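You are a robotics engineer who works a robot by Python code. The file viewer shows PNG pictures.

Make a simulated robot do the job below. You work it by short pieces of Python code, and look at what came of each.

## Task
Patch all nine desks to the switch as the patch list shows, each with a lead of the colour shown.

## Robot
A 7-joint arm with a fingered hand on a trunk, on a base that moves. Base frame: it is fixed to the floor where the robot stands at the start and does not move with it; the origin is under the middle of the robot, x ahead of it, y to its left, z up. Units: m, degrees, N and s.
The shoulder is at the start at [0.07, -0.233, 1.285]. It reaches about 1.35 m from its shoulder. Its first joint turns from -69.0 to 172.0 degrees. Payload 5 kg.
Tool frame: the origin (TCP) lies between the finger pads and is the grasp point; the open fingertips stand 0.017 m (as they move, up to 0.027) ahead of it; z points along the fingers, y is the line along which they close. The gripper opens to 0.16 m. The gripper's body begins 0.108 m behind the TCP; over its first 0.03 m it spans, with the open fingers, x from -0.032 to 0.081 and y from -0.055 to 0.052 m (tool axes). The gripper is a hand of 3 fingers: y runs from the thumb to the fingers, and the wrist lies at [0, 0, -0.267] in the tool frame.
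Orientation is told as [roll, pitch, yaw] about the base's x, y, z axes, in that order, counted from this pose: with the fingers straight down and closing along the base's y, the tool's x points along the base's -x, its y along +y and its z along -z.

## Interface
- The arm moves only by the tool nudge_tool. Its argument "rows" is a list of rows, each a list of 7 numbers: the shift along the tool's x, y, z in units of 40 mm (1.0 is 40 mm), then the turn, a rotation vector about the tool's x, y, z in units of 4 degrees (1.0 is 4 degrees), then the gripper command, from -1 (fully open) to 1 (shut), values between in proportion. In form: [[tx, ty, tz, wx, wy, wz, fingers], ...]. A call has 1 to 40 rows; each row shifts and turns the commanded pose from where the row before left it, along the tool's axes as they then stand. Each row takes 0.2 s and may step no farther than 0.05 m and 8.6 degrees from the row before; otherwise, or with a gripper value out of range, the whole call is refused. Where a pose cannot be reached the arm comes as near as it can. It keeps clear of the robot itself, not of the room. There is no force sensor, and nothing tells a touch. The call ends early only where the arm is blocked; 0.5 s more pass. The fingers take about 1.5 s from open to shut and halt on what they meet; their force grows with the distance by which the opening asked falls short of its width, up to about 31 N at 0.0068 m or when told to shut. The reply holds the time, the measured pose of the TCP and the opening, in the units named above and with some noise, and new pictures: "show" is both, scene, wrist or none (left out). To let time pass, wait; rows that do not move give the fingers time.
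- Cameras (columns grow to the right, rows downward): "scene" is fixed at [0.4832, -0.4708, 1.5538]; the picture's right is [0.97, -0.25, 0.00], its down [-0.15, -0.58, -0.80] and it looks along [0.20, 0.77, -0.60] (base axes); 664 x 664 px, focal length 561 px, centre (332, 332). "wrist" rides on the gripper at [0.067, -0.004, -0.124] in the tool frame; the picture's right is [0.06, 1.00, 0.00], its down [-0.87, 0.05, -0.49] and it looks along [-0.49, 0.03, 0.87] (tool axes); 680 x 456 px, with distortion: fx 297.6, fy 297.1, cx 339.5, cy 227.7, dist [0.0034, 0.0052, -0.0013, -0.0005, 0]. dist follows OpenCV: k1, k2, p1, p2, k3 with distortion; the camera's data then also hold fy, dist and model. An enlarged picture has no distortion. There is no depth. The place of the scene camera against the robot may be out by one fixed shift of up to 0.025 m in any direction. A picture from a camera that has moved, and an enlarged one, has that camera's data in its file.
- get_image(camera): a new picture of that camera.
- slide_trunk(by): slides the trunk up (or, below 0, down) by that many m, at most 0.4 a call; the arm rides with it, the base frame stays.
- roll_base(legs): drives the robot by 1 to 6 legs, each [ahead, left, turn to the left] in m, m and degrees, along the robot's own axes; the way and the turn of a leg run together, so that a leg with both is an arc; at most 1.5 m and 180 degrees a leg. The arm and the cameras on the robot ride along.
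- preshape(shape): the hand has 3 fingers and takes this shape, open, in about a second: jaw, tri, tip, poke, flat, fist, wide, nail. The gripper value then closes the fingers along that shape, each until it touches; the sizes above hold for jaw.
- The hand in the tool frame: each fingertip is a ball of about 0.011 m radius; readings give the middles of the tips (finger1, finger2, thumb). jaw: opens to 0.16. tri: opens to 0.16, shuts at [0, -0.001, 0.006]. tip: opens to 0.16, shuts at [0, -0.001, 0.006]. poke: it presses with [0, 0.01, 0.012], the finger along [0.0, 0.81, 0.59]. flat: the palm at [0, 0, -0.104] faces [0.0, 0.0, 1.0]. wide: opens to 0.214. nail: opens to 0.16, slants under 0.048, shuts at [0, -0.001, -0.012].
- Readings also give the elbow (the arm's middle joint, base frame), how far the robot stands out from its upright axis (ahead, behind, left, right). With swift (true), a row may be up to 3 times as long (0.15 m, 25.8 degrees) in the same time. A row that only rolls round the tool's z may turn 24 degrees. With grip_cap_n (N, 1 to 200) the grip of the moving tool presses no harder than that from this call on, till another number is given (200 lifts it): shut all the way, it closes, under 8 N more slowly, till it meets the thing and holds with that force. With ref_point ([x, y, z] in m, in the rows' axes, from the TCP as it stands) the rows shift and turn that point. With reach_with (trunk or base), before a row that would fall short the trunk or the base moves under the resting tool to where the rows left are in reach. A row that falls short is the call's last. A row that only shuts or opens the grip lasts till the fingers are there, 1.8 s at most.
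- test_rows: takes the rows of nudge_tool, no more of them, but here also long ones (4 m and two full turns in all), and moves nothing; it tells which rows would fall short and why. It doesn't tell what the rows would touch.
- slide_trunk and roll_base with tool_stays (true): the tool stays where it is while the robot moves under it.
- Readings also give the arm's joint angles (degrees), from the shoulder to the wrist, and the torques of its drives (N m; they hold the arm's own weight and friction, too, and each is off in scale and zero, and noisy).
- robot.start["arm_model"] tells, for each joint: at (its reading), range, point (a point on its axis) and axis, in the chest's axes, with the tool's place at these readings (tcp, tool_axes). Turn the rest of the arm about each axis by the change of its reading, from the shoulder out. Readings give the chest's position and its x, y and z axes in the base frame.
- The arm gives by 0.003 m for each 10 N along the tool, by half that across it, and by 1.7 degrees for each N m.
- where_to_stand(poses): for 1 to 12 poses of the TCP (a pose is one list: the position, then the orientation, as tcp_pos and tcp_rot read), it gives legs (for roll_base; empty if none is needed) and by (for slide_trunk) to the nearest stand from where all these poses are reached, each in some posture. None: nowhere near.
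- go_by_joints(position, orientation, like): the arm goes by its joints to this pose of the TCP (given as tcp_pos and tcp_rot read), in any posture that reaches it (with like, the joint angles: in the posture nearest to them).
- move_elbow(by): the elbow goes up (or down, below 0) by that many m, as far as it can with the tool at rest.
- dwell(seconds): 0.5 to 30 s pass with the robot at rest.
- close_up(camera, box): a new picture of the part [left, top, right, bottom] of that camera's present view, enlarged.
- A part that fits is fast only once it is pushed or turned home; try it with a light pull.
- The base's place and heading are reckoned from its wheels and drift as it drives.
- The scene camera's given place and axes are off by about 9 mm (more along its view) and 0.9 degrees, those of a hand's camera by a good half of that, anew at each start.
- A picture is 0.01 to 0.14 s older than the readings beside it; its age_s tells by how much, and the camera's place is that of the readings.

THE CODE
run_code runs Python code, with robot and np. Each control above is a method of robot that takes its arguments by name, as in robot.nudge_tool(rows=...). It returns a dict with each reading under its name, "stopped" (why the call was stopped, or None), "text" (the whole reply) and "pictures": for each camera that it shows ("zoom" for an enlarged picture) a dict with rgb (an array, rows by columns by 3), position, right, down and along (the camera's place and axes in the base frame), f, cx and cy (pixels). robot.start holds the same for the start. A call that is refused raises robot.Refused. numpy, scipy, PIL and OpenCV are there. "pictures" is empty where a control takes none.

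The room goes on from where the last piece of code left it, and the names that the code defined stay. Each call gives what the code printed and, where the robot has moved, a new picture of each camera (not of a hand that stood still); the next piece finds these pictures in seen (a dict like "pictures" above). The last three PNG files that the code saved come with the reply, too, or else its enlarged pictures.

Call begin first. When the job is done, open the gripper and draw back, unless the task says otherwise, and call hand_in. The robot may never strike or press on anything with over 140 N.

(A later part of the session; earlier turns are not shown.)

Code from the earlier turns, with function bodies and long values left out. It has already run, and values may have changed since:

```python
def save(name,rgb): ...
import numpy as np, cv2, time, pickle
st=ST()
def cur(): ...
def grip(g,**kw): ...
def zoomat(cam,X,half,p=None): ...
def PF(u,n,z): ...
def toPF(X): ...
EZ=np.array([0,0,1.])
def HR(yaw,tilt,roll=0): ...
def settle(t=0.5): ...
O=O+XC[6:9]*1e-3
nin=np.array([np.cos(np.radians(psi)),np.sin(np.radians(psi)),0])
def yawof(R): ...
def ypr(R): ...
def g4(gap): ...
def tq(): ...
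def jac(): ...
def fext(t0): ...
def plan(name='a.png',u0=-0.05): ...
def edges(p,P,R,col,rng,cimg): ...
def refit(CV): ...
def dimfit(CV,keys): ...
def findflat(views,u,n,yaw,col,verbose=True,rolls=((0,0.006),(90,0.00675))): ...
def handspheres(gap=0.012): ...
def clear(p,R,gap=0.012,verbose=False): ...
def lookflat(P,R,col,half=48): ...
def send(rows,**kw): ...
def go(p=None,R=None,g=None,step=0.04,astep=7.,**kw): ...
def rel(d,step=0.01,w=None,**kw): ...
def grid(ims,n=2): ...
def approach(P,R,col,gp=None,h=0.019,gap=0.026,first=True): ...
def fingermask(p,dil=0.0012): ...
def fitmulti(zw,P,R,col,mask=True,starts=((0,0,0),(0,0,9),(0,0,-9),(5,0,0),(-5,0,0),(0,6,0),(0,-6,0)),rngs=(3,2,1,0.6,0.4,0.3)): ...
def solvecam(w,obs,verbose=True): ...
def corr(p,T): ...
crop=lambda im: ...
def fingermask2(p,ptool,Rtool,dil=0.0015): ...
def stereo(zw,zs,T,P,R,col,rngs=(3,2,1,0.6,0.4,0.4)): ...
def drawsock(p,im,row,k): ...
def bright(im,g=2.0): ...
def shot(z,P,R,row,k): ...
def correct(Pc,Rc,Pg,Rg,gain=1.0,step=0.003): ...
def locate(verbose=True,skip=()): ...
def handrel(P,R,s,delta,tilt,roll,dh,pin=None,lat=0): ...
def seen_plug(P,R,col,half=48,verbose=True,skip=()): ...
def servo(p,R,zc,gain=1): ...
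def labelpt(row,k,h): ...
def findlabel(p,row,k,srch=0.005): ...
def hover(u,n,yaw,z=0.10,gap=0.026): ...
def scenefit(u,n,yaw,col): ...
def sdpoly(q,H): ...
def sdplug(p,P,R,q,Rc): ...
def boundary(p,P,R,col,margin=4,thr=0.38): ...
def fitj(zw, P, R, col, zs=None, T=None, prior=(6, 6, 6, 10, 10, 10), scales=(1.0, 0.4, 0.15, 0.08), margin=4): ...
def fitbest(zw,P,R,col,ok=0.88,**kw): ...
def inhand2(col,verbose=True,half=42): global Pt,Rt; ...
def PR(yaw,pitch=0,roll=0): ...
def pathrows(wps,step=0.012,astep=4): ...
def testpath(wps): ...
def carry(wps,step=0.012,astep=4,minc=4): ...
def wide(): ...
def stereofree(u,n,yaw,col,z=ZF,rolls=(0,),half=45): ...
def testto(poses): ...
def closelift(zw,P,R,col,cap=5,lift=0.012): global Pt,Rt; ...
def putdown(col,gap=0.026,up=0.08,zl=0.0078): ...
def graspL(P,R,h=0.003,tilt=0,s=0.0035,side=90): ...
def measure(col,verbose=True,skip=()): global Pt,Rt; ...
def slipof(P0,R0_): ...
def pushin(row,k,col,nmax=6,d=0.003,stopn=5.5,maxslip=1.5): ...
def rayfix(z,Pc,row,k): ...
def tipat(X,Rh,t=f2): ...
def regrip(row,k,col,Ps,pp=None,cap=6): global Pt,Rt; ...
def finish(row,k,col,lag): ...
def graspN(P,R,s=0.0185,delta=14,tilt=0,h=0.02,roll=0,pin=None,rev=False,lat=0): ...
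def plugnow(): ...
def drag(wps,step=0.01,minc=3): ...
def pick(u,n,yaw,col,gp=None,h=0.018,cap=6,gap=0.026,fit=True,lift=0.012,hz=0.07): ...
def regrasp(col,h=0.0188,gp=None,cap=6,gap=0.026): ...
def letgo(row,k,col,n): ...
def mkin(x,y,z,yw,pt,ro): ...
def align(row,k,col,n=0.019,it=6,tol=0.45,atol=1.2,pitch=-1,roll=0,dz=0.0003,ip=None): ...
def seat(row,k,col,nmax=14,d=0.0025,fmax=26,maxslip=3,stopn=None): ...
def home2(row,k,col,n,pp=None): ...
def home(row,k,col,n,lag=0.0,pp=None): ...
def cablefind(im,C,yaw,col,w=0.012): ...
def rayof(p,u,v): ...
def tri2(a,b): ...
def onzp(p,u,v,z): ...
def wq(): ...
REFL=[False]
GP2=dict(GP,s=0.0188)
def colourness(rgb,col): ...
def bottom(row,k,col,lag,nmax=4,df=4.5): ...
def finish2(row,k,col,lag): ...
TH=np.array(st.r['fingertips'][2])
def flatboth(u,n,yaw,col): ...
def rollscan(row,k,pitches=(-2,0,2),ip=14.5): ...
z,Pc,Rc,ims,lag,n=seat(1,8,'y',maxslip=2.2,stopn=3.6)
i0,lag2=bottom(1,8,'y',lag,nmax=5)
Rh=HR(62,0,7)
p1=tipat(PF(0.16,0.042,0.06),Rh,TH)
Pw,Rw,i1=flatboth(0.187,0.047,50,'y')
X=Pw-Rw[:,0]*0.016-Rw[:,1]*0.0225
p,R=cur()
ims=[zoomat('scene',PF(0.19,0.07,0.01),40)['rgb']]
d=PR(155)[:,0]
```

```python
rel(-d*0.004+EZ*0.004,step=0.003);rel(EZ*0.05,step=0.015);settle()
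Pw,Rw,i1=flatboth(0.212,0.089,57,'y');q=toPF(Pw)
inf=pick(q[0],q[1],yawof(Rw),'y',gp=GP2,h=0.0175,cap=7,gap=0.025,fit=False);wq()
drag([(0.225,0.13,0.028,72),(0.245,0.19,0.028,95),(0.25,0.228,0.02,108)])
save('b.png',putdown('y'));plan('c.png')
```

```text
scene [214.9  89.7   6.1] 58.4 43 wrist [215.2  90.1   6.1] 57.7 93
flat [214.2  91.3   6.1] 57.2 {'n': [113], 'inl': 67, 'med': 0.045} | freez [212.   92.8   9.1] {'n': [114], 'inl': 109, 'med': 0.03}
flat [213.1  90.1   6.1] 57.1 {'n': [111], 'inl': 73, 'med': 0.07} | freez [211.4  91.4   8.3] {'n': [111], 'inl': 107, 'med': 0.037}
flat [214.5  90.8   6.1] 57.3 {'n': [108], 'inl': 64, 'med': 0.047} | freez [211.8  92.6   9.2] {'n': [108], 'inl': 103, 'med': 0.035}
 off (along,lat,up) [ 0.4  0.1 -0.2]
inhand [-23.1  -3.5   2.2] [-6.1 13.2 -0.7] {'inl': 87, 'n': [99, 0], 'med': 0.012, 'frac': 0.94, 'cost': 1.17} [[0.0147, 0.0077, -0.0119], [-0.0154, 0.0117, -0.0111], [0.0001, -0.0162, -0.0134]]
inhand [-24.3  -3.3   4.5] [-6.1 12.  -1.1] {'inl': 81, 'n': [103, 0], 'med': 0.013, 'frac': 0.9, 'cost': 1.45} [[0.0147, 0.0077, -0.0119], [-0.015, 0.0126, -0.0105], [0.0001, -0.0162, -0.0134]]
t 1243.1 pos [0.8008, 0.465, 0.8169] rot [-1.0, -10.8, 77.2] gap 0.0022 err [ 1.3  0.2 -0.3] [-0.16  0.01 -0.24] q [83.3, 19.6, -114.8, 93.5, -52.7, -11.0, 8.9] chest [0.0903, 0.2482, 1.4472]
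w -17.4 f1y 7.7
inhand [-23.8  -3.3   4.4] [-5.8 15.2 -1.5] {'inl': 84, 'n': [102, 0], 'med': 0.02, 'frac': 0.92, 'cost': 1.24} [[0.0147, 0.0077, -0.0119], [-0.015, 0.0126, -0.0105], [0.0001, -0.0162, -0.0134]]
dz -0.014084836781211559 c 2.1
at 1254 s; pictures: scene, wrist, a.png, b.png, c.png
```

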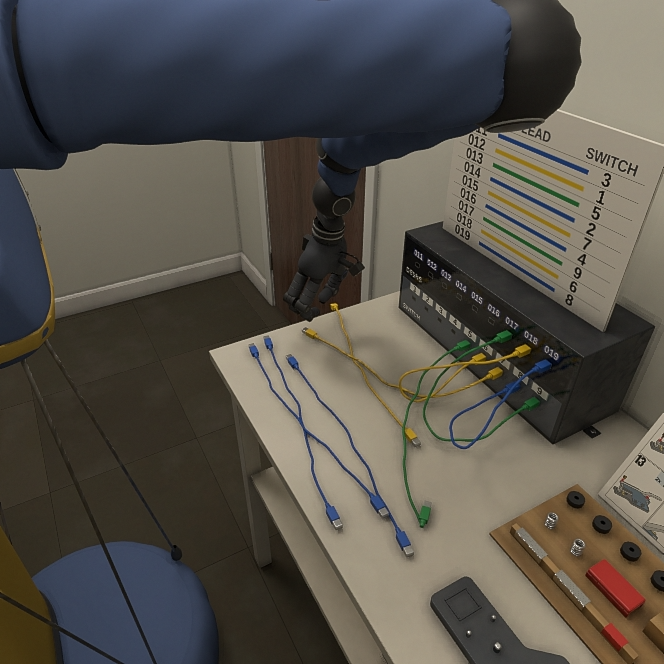

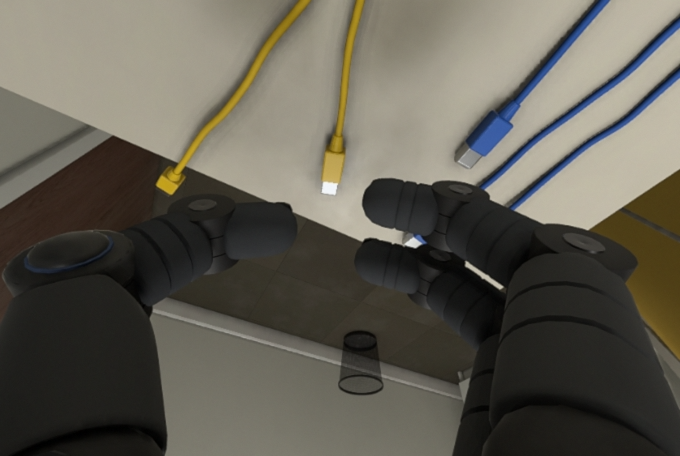

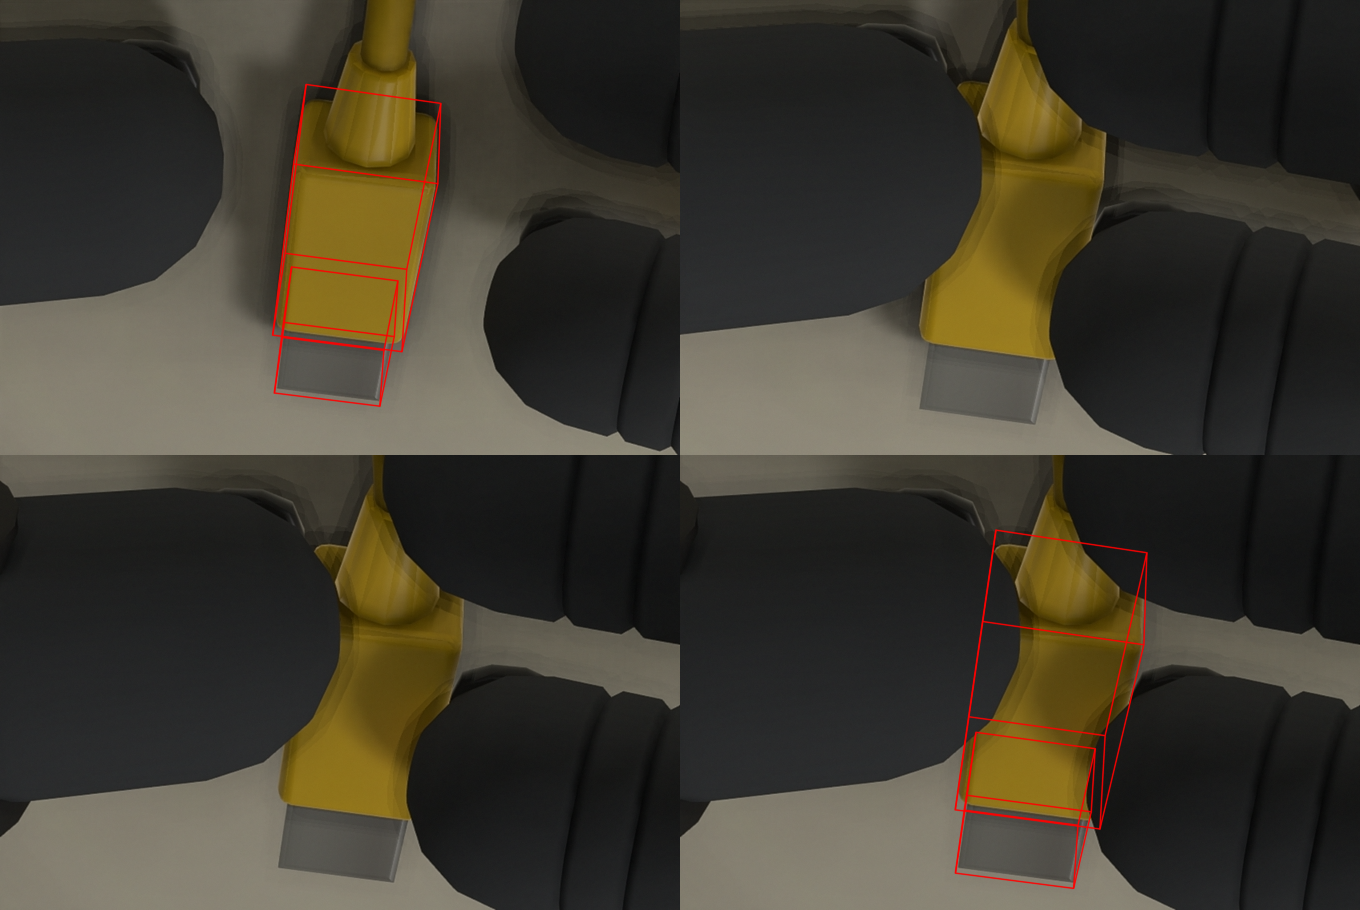

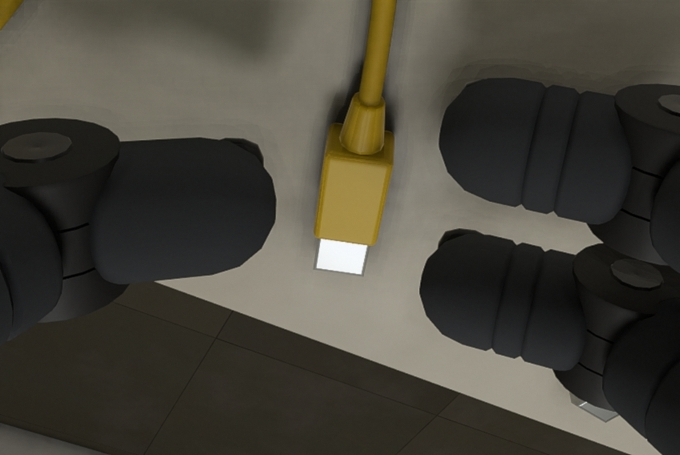

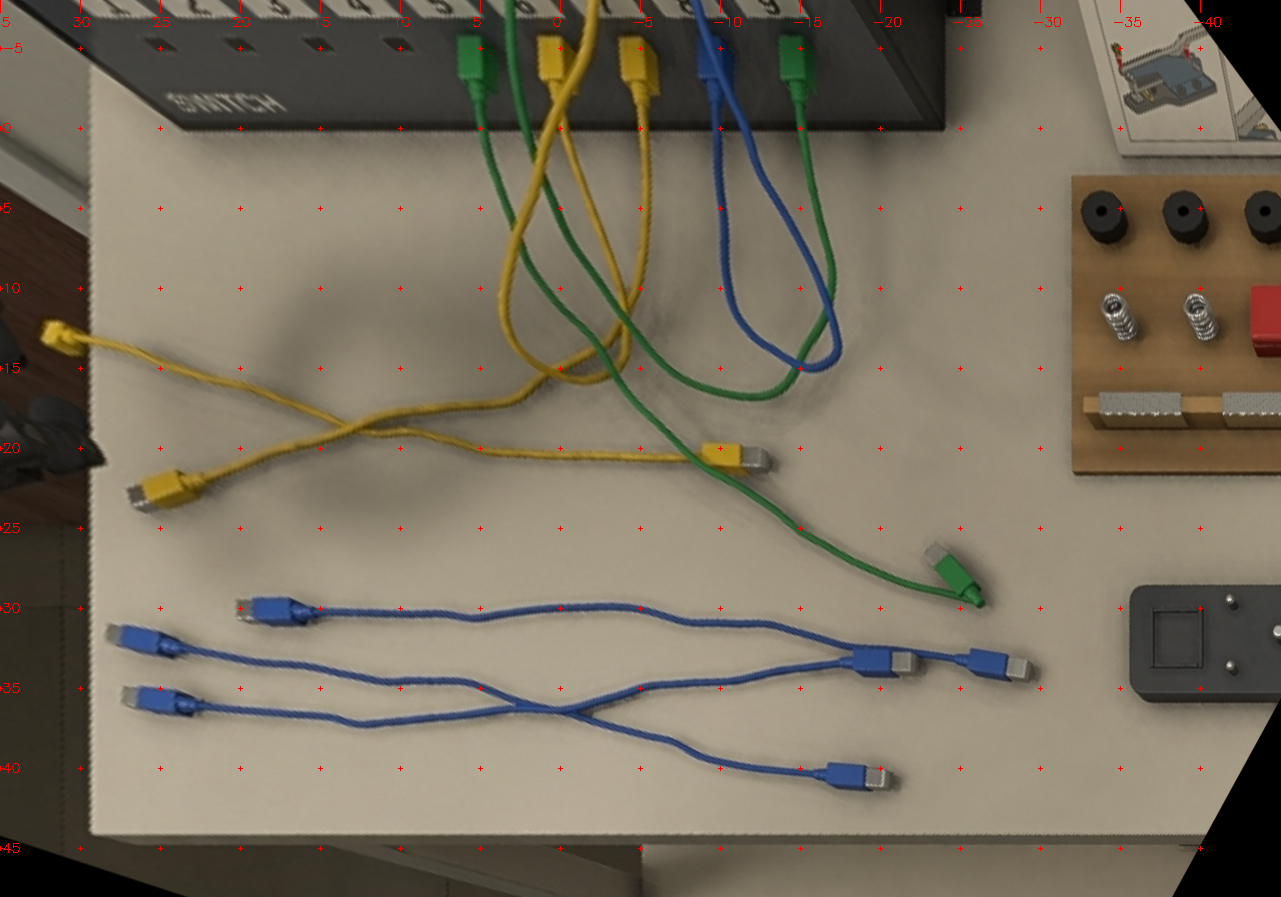

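```python
C=PF(0.256,0.142,0.003);Rh=HR(70,0)
go(C+EZ*0.08,Rh,g=g4(0.018));go(C+EZ*0.03,Rh,step=0.015);settle()
z=zoomat('wrist',C,90);C,yw,wd=cablefind(z,C,70,'y');print(toPF(C),yw,wd)
save('a.png',z['rgb']);save('b.png',zoomat('scene',PF(0.29,0.135,0),35)['rgb'])
```

```text
[0.2566 0.1436 0.003 ] 67.2328574336555 [4.8 4.8 4.6 4.6 4.6]
at 1257 s; pictures: scene, wrist, a.png, b.png
```

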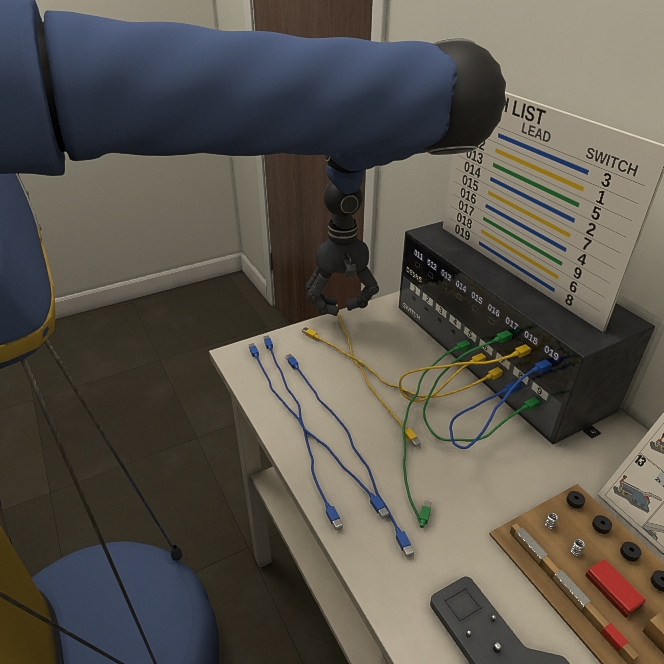

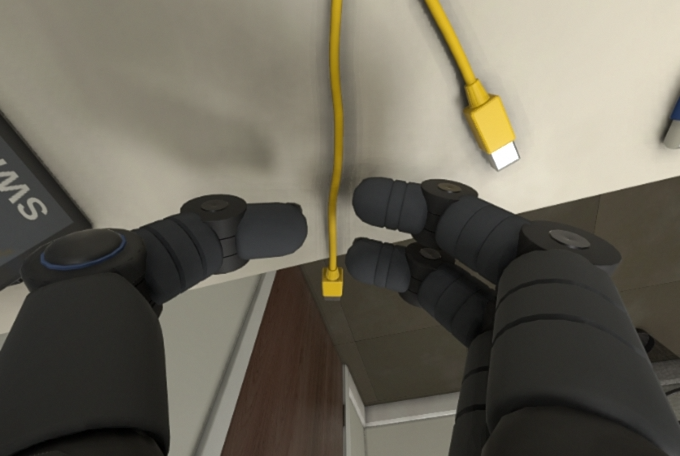

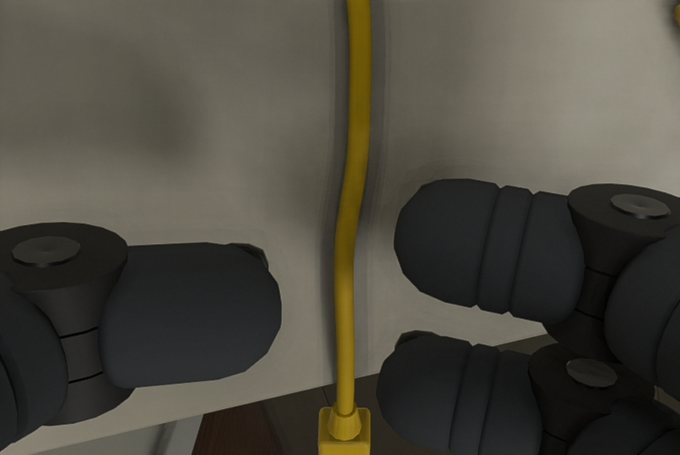

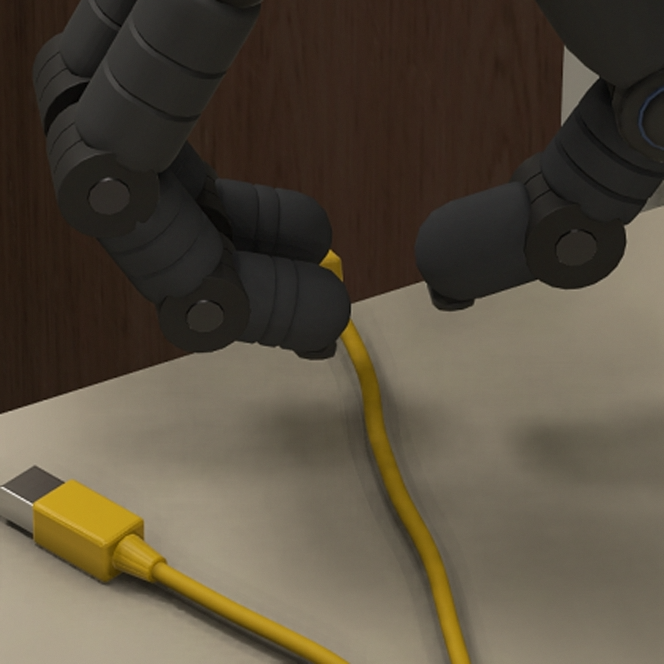

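```python
Rh=HR(68,0);X=C.copy();X[2]=O[2]+0.008
go(X,Rh,step=0.006);settle();t0=tq();p,R=cur();rel([0,0,0.0012-toPF(p)[2]],step=0.002);settle();print(toPF(np.array(st.r['tcp_pos'])),fext(t0)[:3].round(1))
grip(1,grip_cap_n=5);settle(1.0);print(st.r['fingertips']);ims=[zoomat('scene',PF(0.27,0.135,0),45)['rgb']]
rel(EZ*0.008,step=0.003);settle();ims.append(zoomat('scene',PF(0.27,0.135,0),45)['rgb'])
rel(-PR(75)[:,0]*0.025+EZ*0.003,step=0.004);settle();ims.append(zoomat('scene',PF(0.27,0.135,0),45)['rgb'])
save('a.png',grid(ims))
```

```text
[0.2571 0.1435 0.001 ] [-0.1 -0.6  1. ]
[[0.0152, 0.0068, -0.0115], [-0.0148, 0.0061, -0.0116], [-0.0004, -0.0116, -0.0117]]
at 1268 s; pictures: scene, wrist, a.png
```

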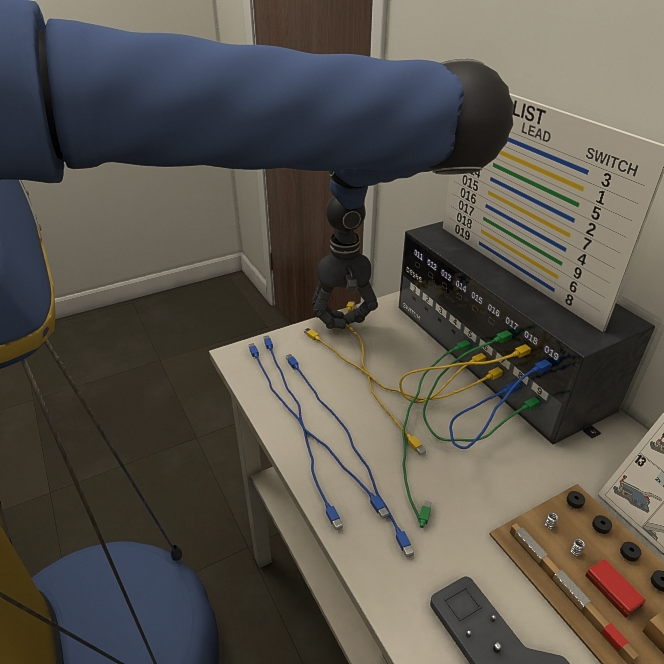

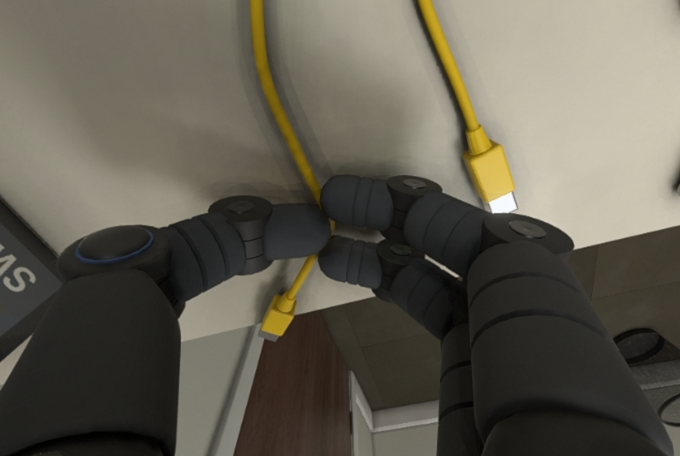

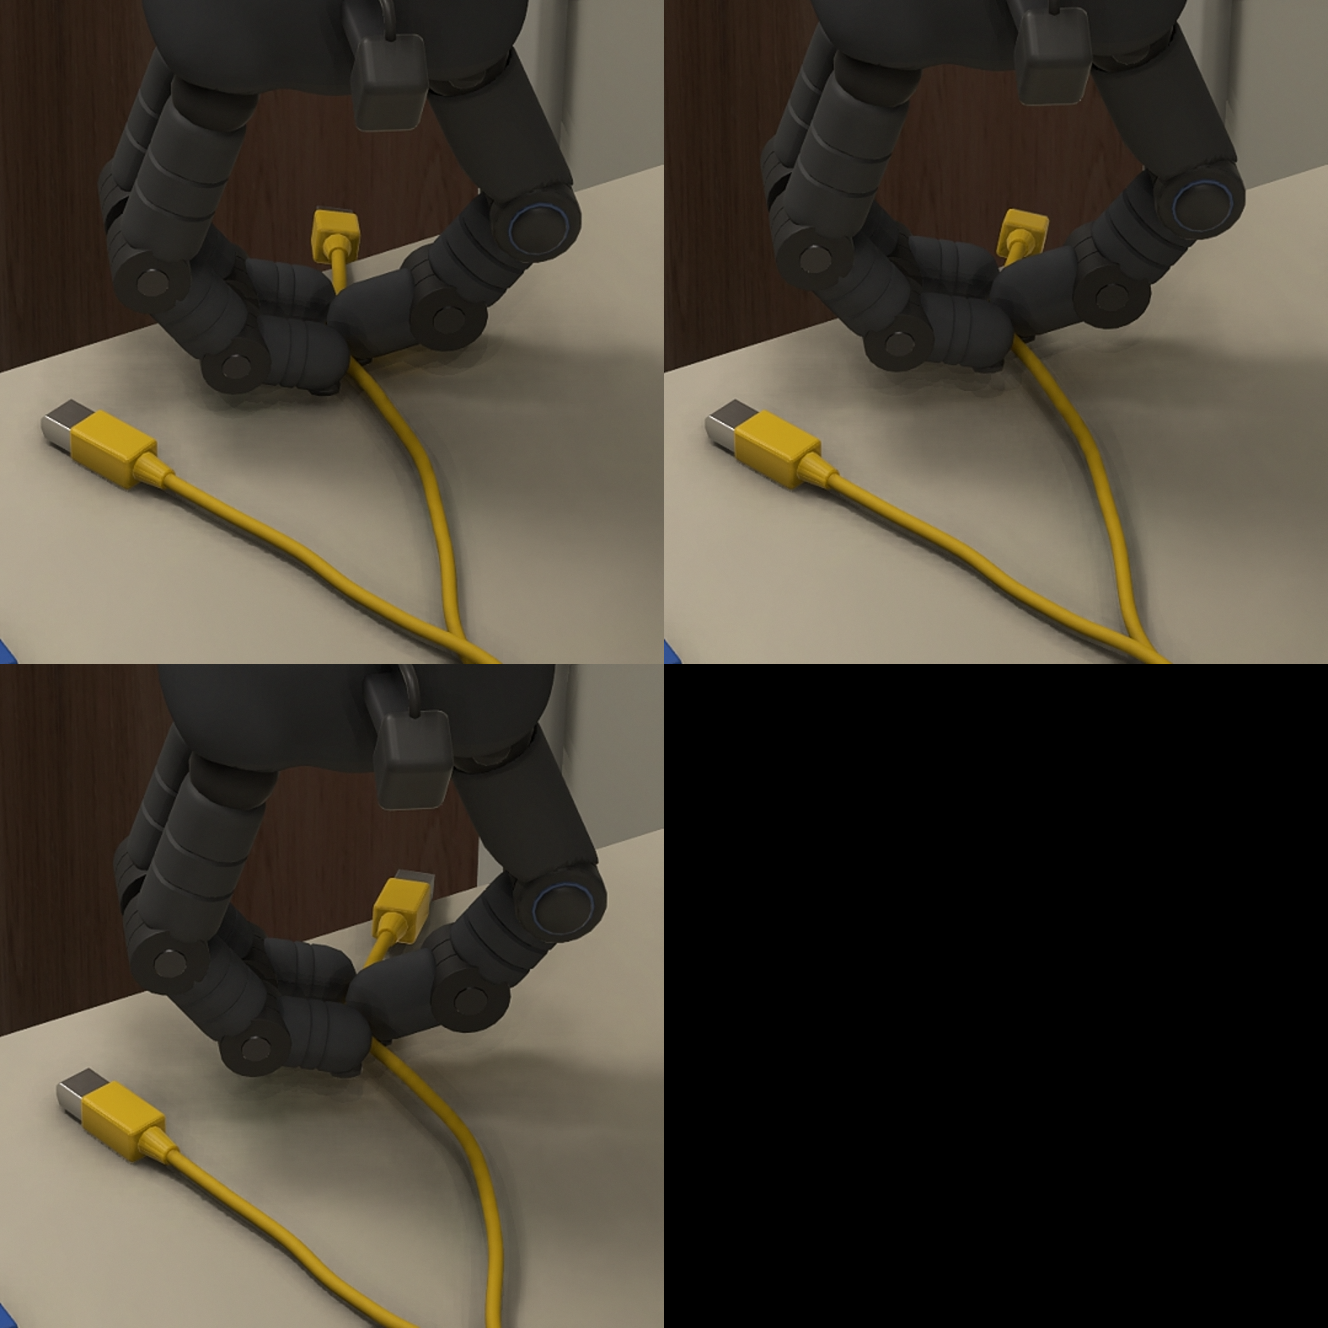

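```python
rel(-PR(82)[:,0]*0.036,step=0.004);settle();ims=[zoomat('scene',PF(0.24,0.135,0),50)['rgb']]
p,R=cur();print(toPF(p));rel([0,0,0.006-toPF(p)[2]],step=0.003);settle();grip(g4(0.02));settle();rel(EZ*0.05,step=0.008);settle();ims.append(zoomat('scene',PF(0.24,0.135,0),50)['rgb'])
save('a.png',grid(ims));plan('b.png')
```

```text
[0.198  0.155  0.0121]
at 1279 s; pictures: scene, wrist, a.png, b.png
```

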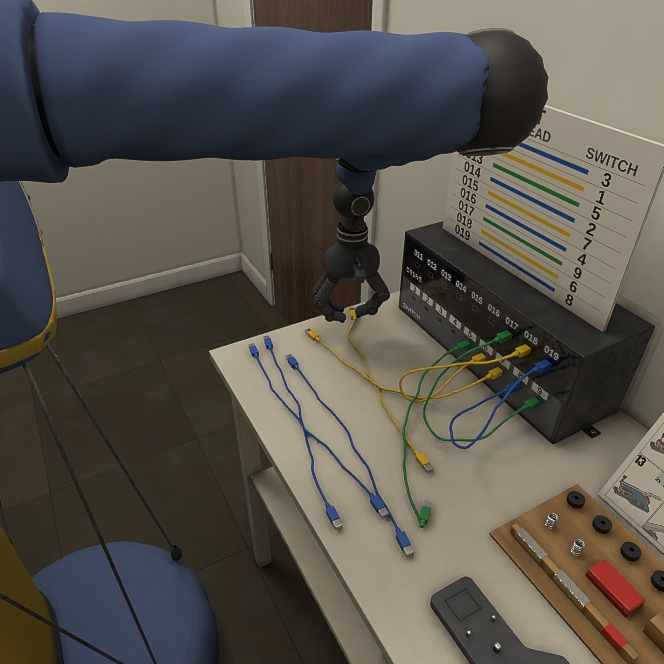

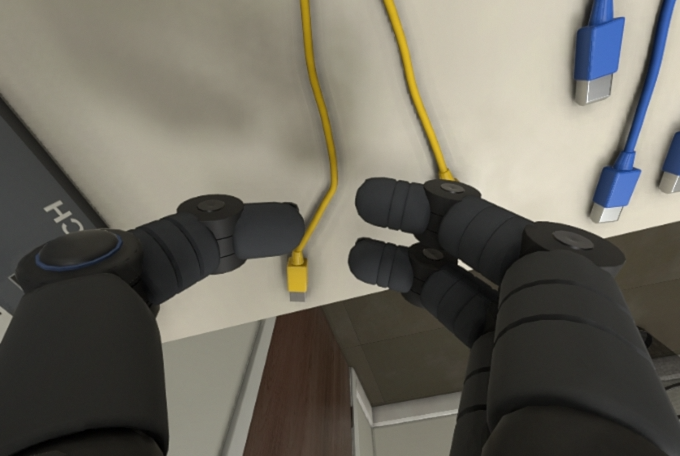

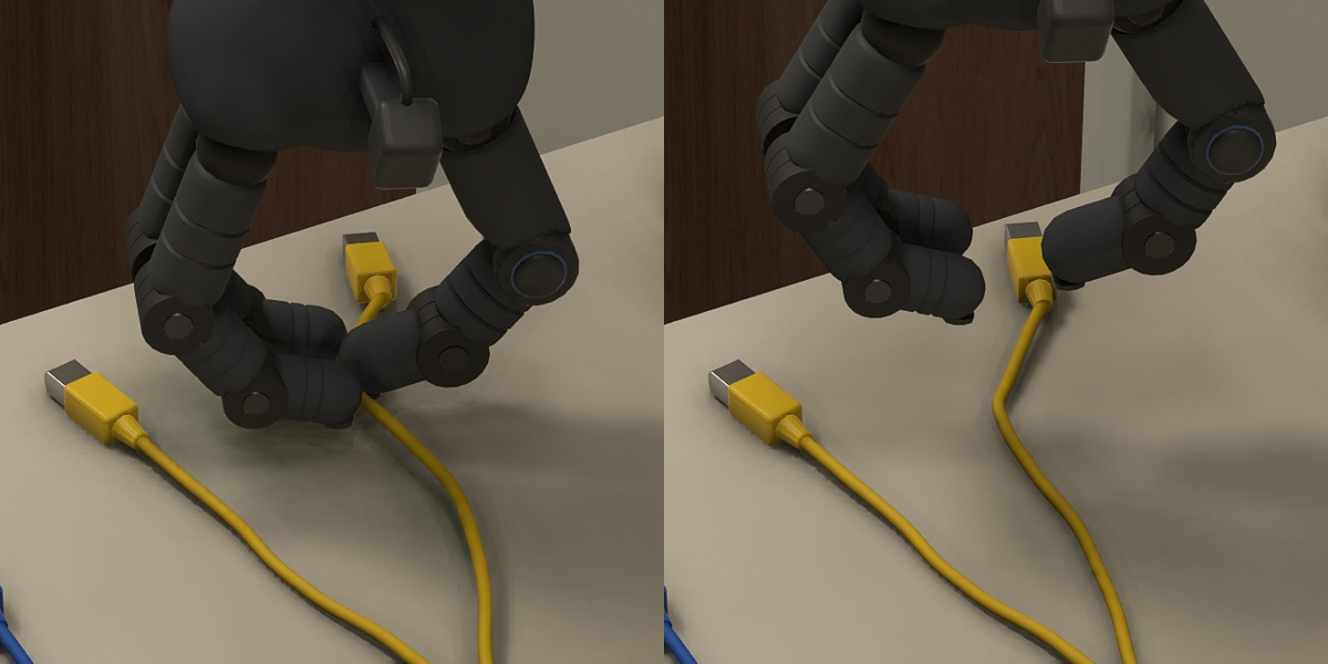

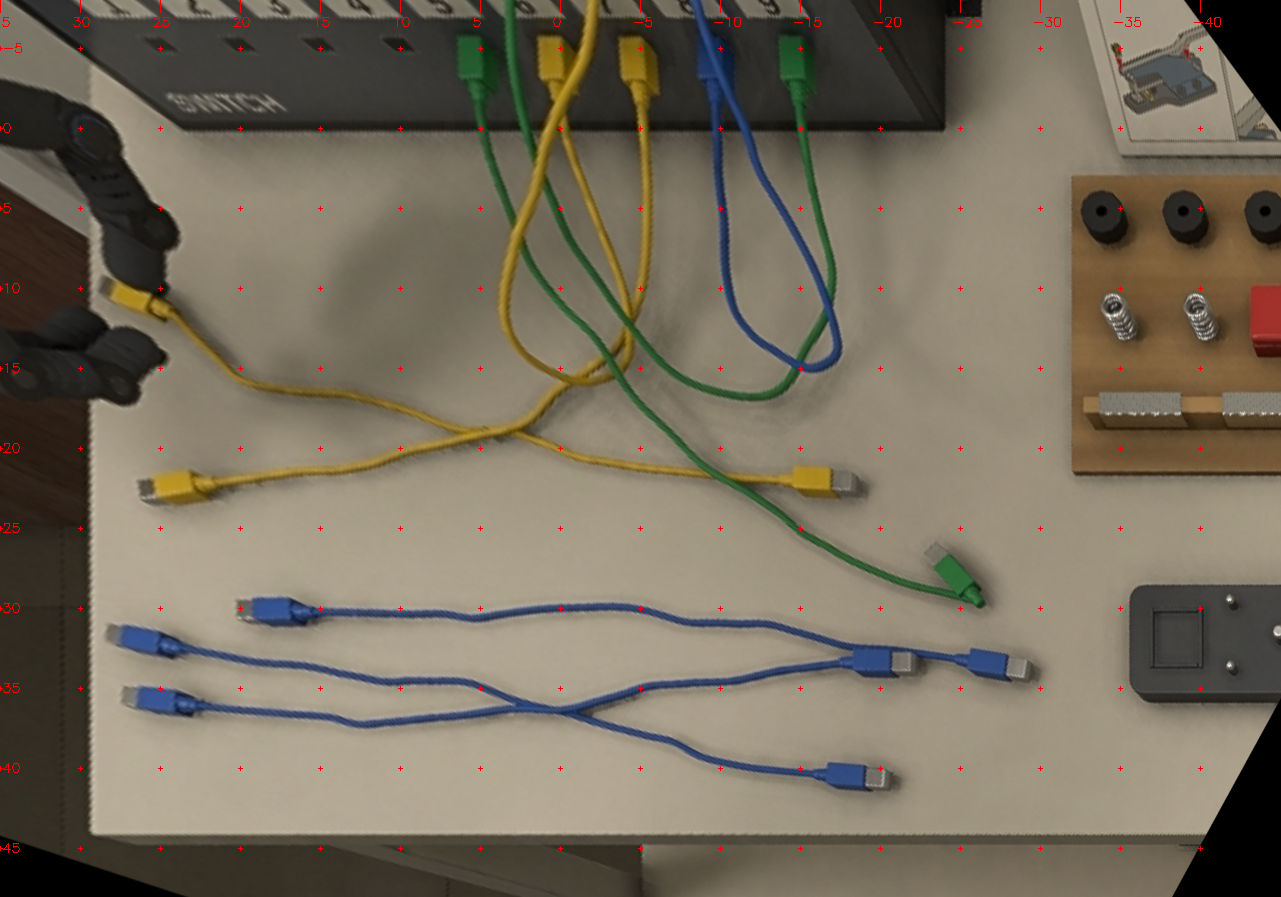

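```python
Pw,Rw,i1=flatboth(0.27,0.104,66,'y');q=toPF(Pw)
inf=pick(q[0],q[1],yawof(Rw),'y',gp=GP2,h=0.0170,cap=7.5,gap=0.025,fit=False);wq()
```

```text
scene [270.4 104.8   6.1] 70.0 31 wrist [269.9 105.9   6.1] 69.9 95
flat [269.9 106.5   6.1] 69.7 {'n': [113], 'inl': 81, 'med': 0.096} | freez [267.9 106.9   8.5] {'n': [113], 'inl': 108, 'med': 0.031}
flat [270.  106.7   6.1] 69.2 {'n': [111], 'inl': 65, 'med': 0.06} | freez [267.8 107.6   8.5] {'n': [111], 'inl': 106, 'med': 0.033}
flat [269.8 105.6   6.1] 69.5 {'n': [108], 'inl': 64, 'med': 0.074} | freez [267.4 106.2   8.4] {'n': [107], 'inl': 102, 'med': 0.032}
 off (along,lat,up) [ 0.1 -2.3 -2. ]
flat [270.1 105.7   6.1] 69.4 {'n': [108], 'inl': 63, 'med': 0.069} | freez [267.4 106.3   8.6] {'n': [107], 'inl': 103, 'med': 0.034}
 off (along,lat,up) [ 0.8 -0.2 -0.9]
inhand [-25.1  -0.6   2.2] [ 0.2 15.   1. ] {'inl': 92, 'n': [94, 0], 'med': 0.009, 'frac': 0.99, 'cost': 0.6} [[0.0149, 0.0054, -0.0122], [-0.0153, 0.0127, -0.0109], [0.0, -0.0159, -0.013]]
inhand [-25.5  -0.6   4.2] [ 0.1 17.1  1.8] {'inl': 85, 'n': [87, 0], 'med': 0.016, 'frac': 0.99, 'cost': 0.62} [[0.0149, 0.0054, -0.0122], [-0.0153, 0.0127, -0.0109], [0.0, -0.0159, -0.013]]
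t 1290.3 pos [0.7746, 0.5146, 0.817] rot [-0.5, -10.9, 89.6] gap 0.0016 err [-1.4  0.5  2. ] [-0.05  0.46  0.19] q [83.3, 15.4, -113.8, 91.5, -53.5, -7.9, -0.9] chest [0.0896, 0.2485, 1.4404]
w -18.5 f1y 5.4
at 1290 s; pictures: scene, wrist, a.png
```

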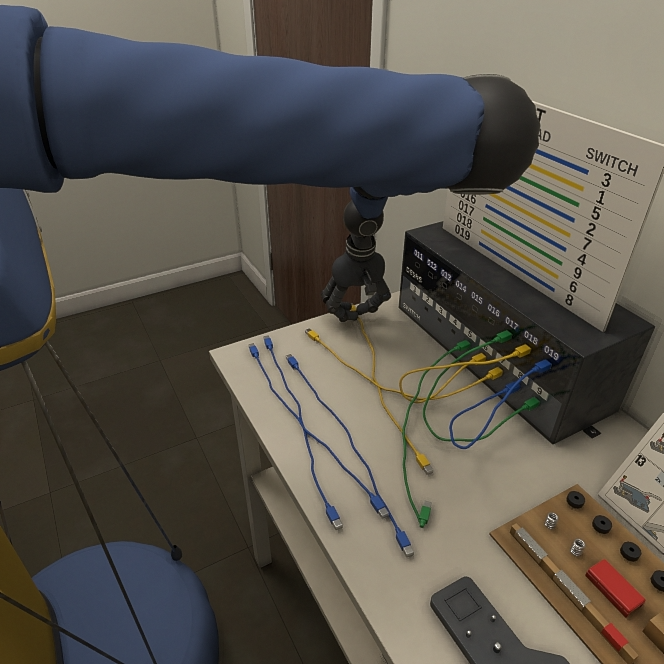

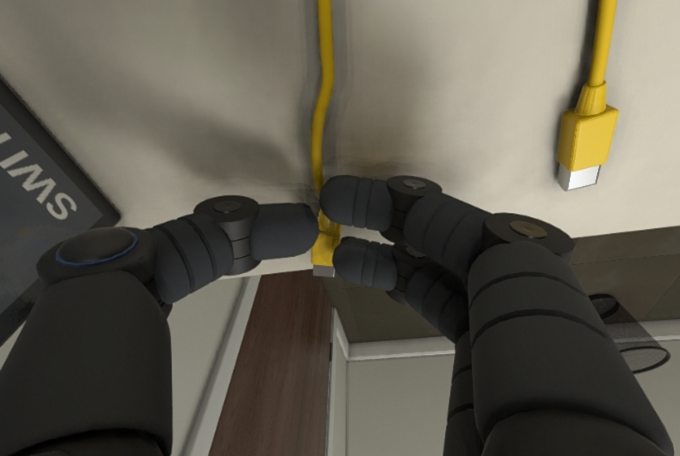

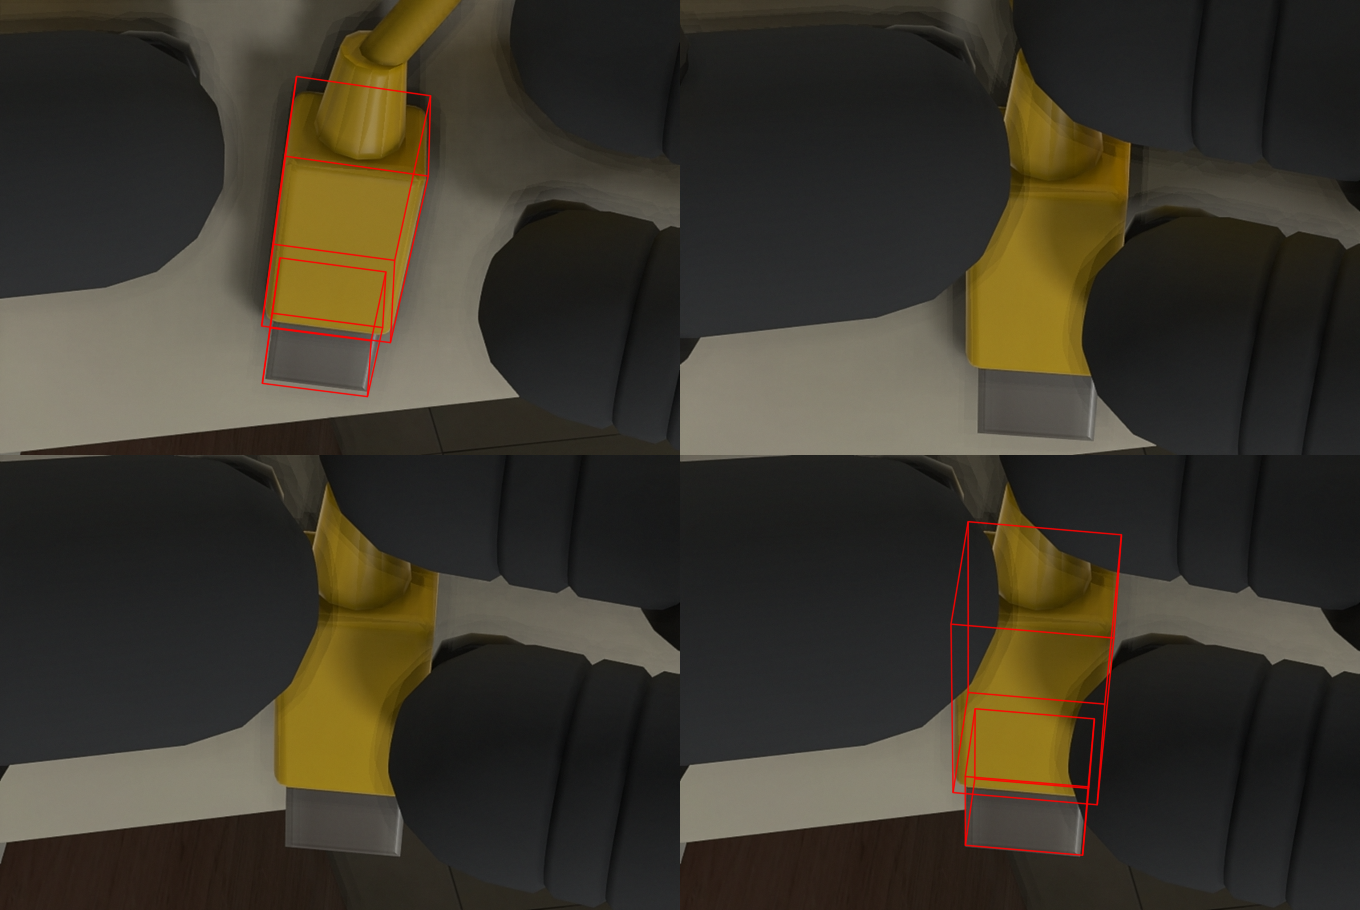

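```python
carry([(0.265,0.085,0.05,50,0,0),(0.235,0.055,0.068,22,0,0),(0.184,0.038,0.068,0,-2,0)])
REFL[0]=False
z,Pc,Rc=align(0,1,'y',roll=0,pitch=-2,ip=14.5,dz=0.0012);i0=shot(z,Pc,Rc,0,1)
z,Pc,Rc,ims,lag,n=seat(0,1,'y',maxslip=2.2,stopn=3.6);save('a.png',grid([i0]+ims[-3:]));wq()
```

```text
tool [-25.7  -0.7   5. ] [-0.5 18.9  2.3] | PF [184.6  37.7  69.1] [-0.9  3.4  0.3] frac 0.98 ns 4
tool [-26.   -0.7   5.3] [-0.7 17.7  2.4] | PF [183.7  19.2  59.7] [-0.1  5.2  0.5] frac 0.96 ns 3
tool [-26.2  -0.7   5.7] [-0.7 18.4  2. ] | PF [183.7  18.2  60.7] [0.  5.8 0.1] frac 0.95 ns 3
clear {'table': (56.2, 16), 'panel': (22.9, 17), 'list': (72.0, 60), 'plugs': (112.5, 43)}
  n 14.3 F -0.1 lag -1.1 slip -0.0 rot 0.3 [183.3  15.5  61.1] [-0.1  5.8 -0.2] frac 0.96 20.3 111.7
  n 13.1 F -0.6 lag 0.3 slip 0.0 rot 0.3 [183.5  13.6  60.5] [-0.   5.9 -0.1] frac 0.97 18.4 111.1
  n 9.6 F 1.1 lag -1.5 slip -0.1 rot 1.0 [183.7  11.6  61.8] [-0.3  5.3 -0.7] frac 0.96 15.9 111.4
  n 7.7 F 0.9 lag -0.2 slip 0.3 rot 0.8 [183.9  10.2  62.2] [-0.   5.4 -0.6] frac 0.92 13.6 111.0
  n 6.1 F 3.2 lag 0.5 slip 0.3 rot 0.7 [184.1   8.5  62.2] [-0.2  6.2 -0.9] frac 0.95 11.4 111.1
  n 5.5 F 6.4 lag 2.5 slip 0.8 rot 1.1 [184.1   8.4  62.6] [ 0.4  6.8 -1. ] frac 0.97 10.4 110.9
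  n 4.4 F 9.3 lag 2.2 slip 1.5 rot 1.1 [184.3   7.2  62.6] [-0.2  7.1 -1. ] frac 0.97 8.3 110.8
  n 1.2 F 8.3 lag 1.4 slip 1.8 rot 1.5 [184.3   4.1  62.7] [-0.6  5.5 -1.7] frac 0.97 4.7 110.2
w -17.1 f1y 5.4
at 1307 s; pictures: scene, wrist, a.png
```

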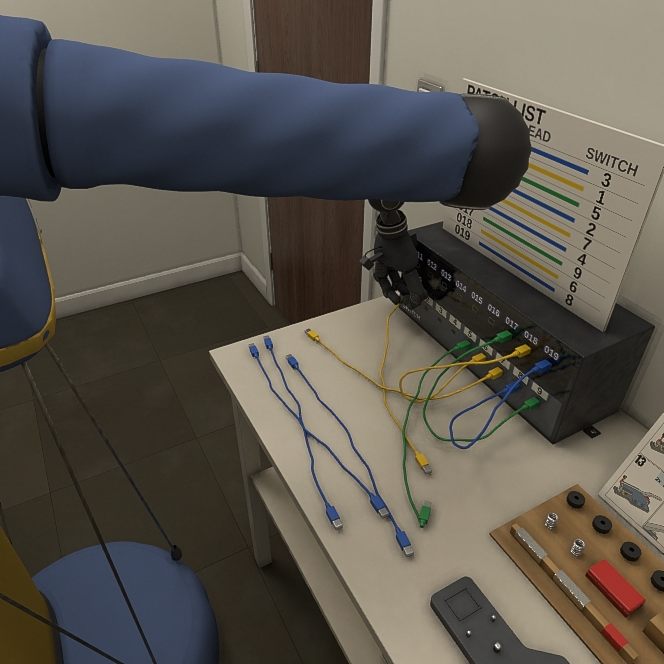

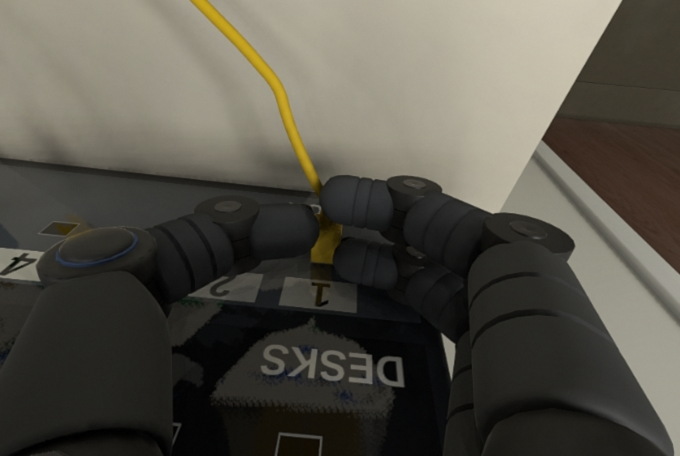

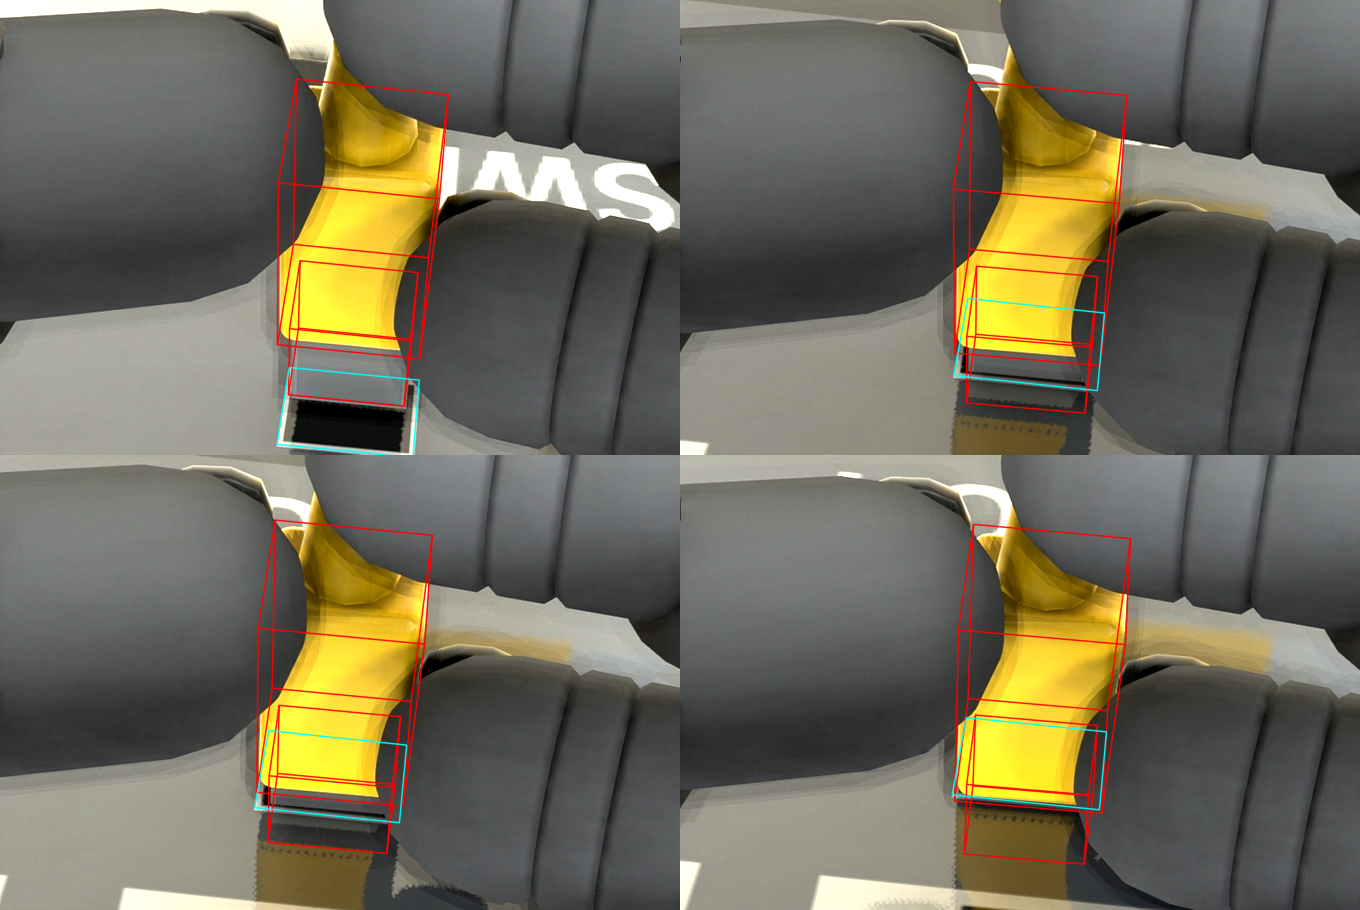

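```python
i0,lag2=bottom(0,1,'y',lag+1,nmax=3,df=4)
save('a.png',grid([i0]+finish2(0,1,'y',lag2-0.5)))
rel(EZ*0.06-nin*0.04,step=0.015);go(PF(0.16,0.28,0.12),HR(90,11));settle();plan('b.png')
```

```text
dF -0.7 dlag 0.7
  dF 0.2 dlag 0.8
  dF 3.1 dlag 1.6
 pull F -4.6 lag 0.3
 seat [184.08  -0.32  60.  ] {'n': [102], 'inl': 61, 'med': 0.089}
[(0, 5), (0, 6), (0, 7), (0, 9), (0, 8), (1, 9), (1, 7), (1, 8), (0, 1)]
at 1321 s; pictures: scene, wrist, a.png, b.png
```

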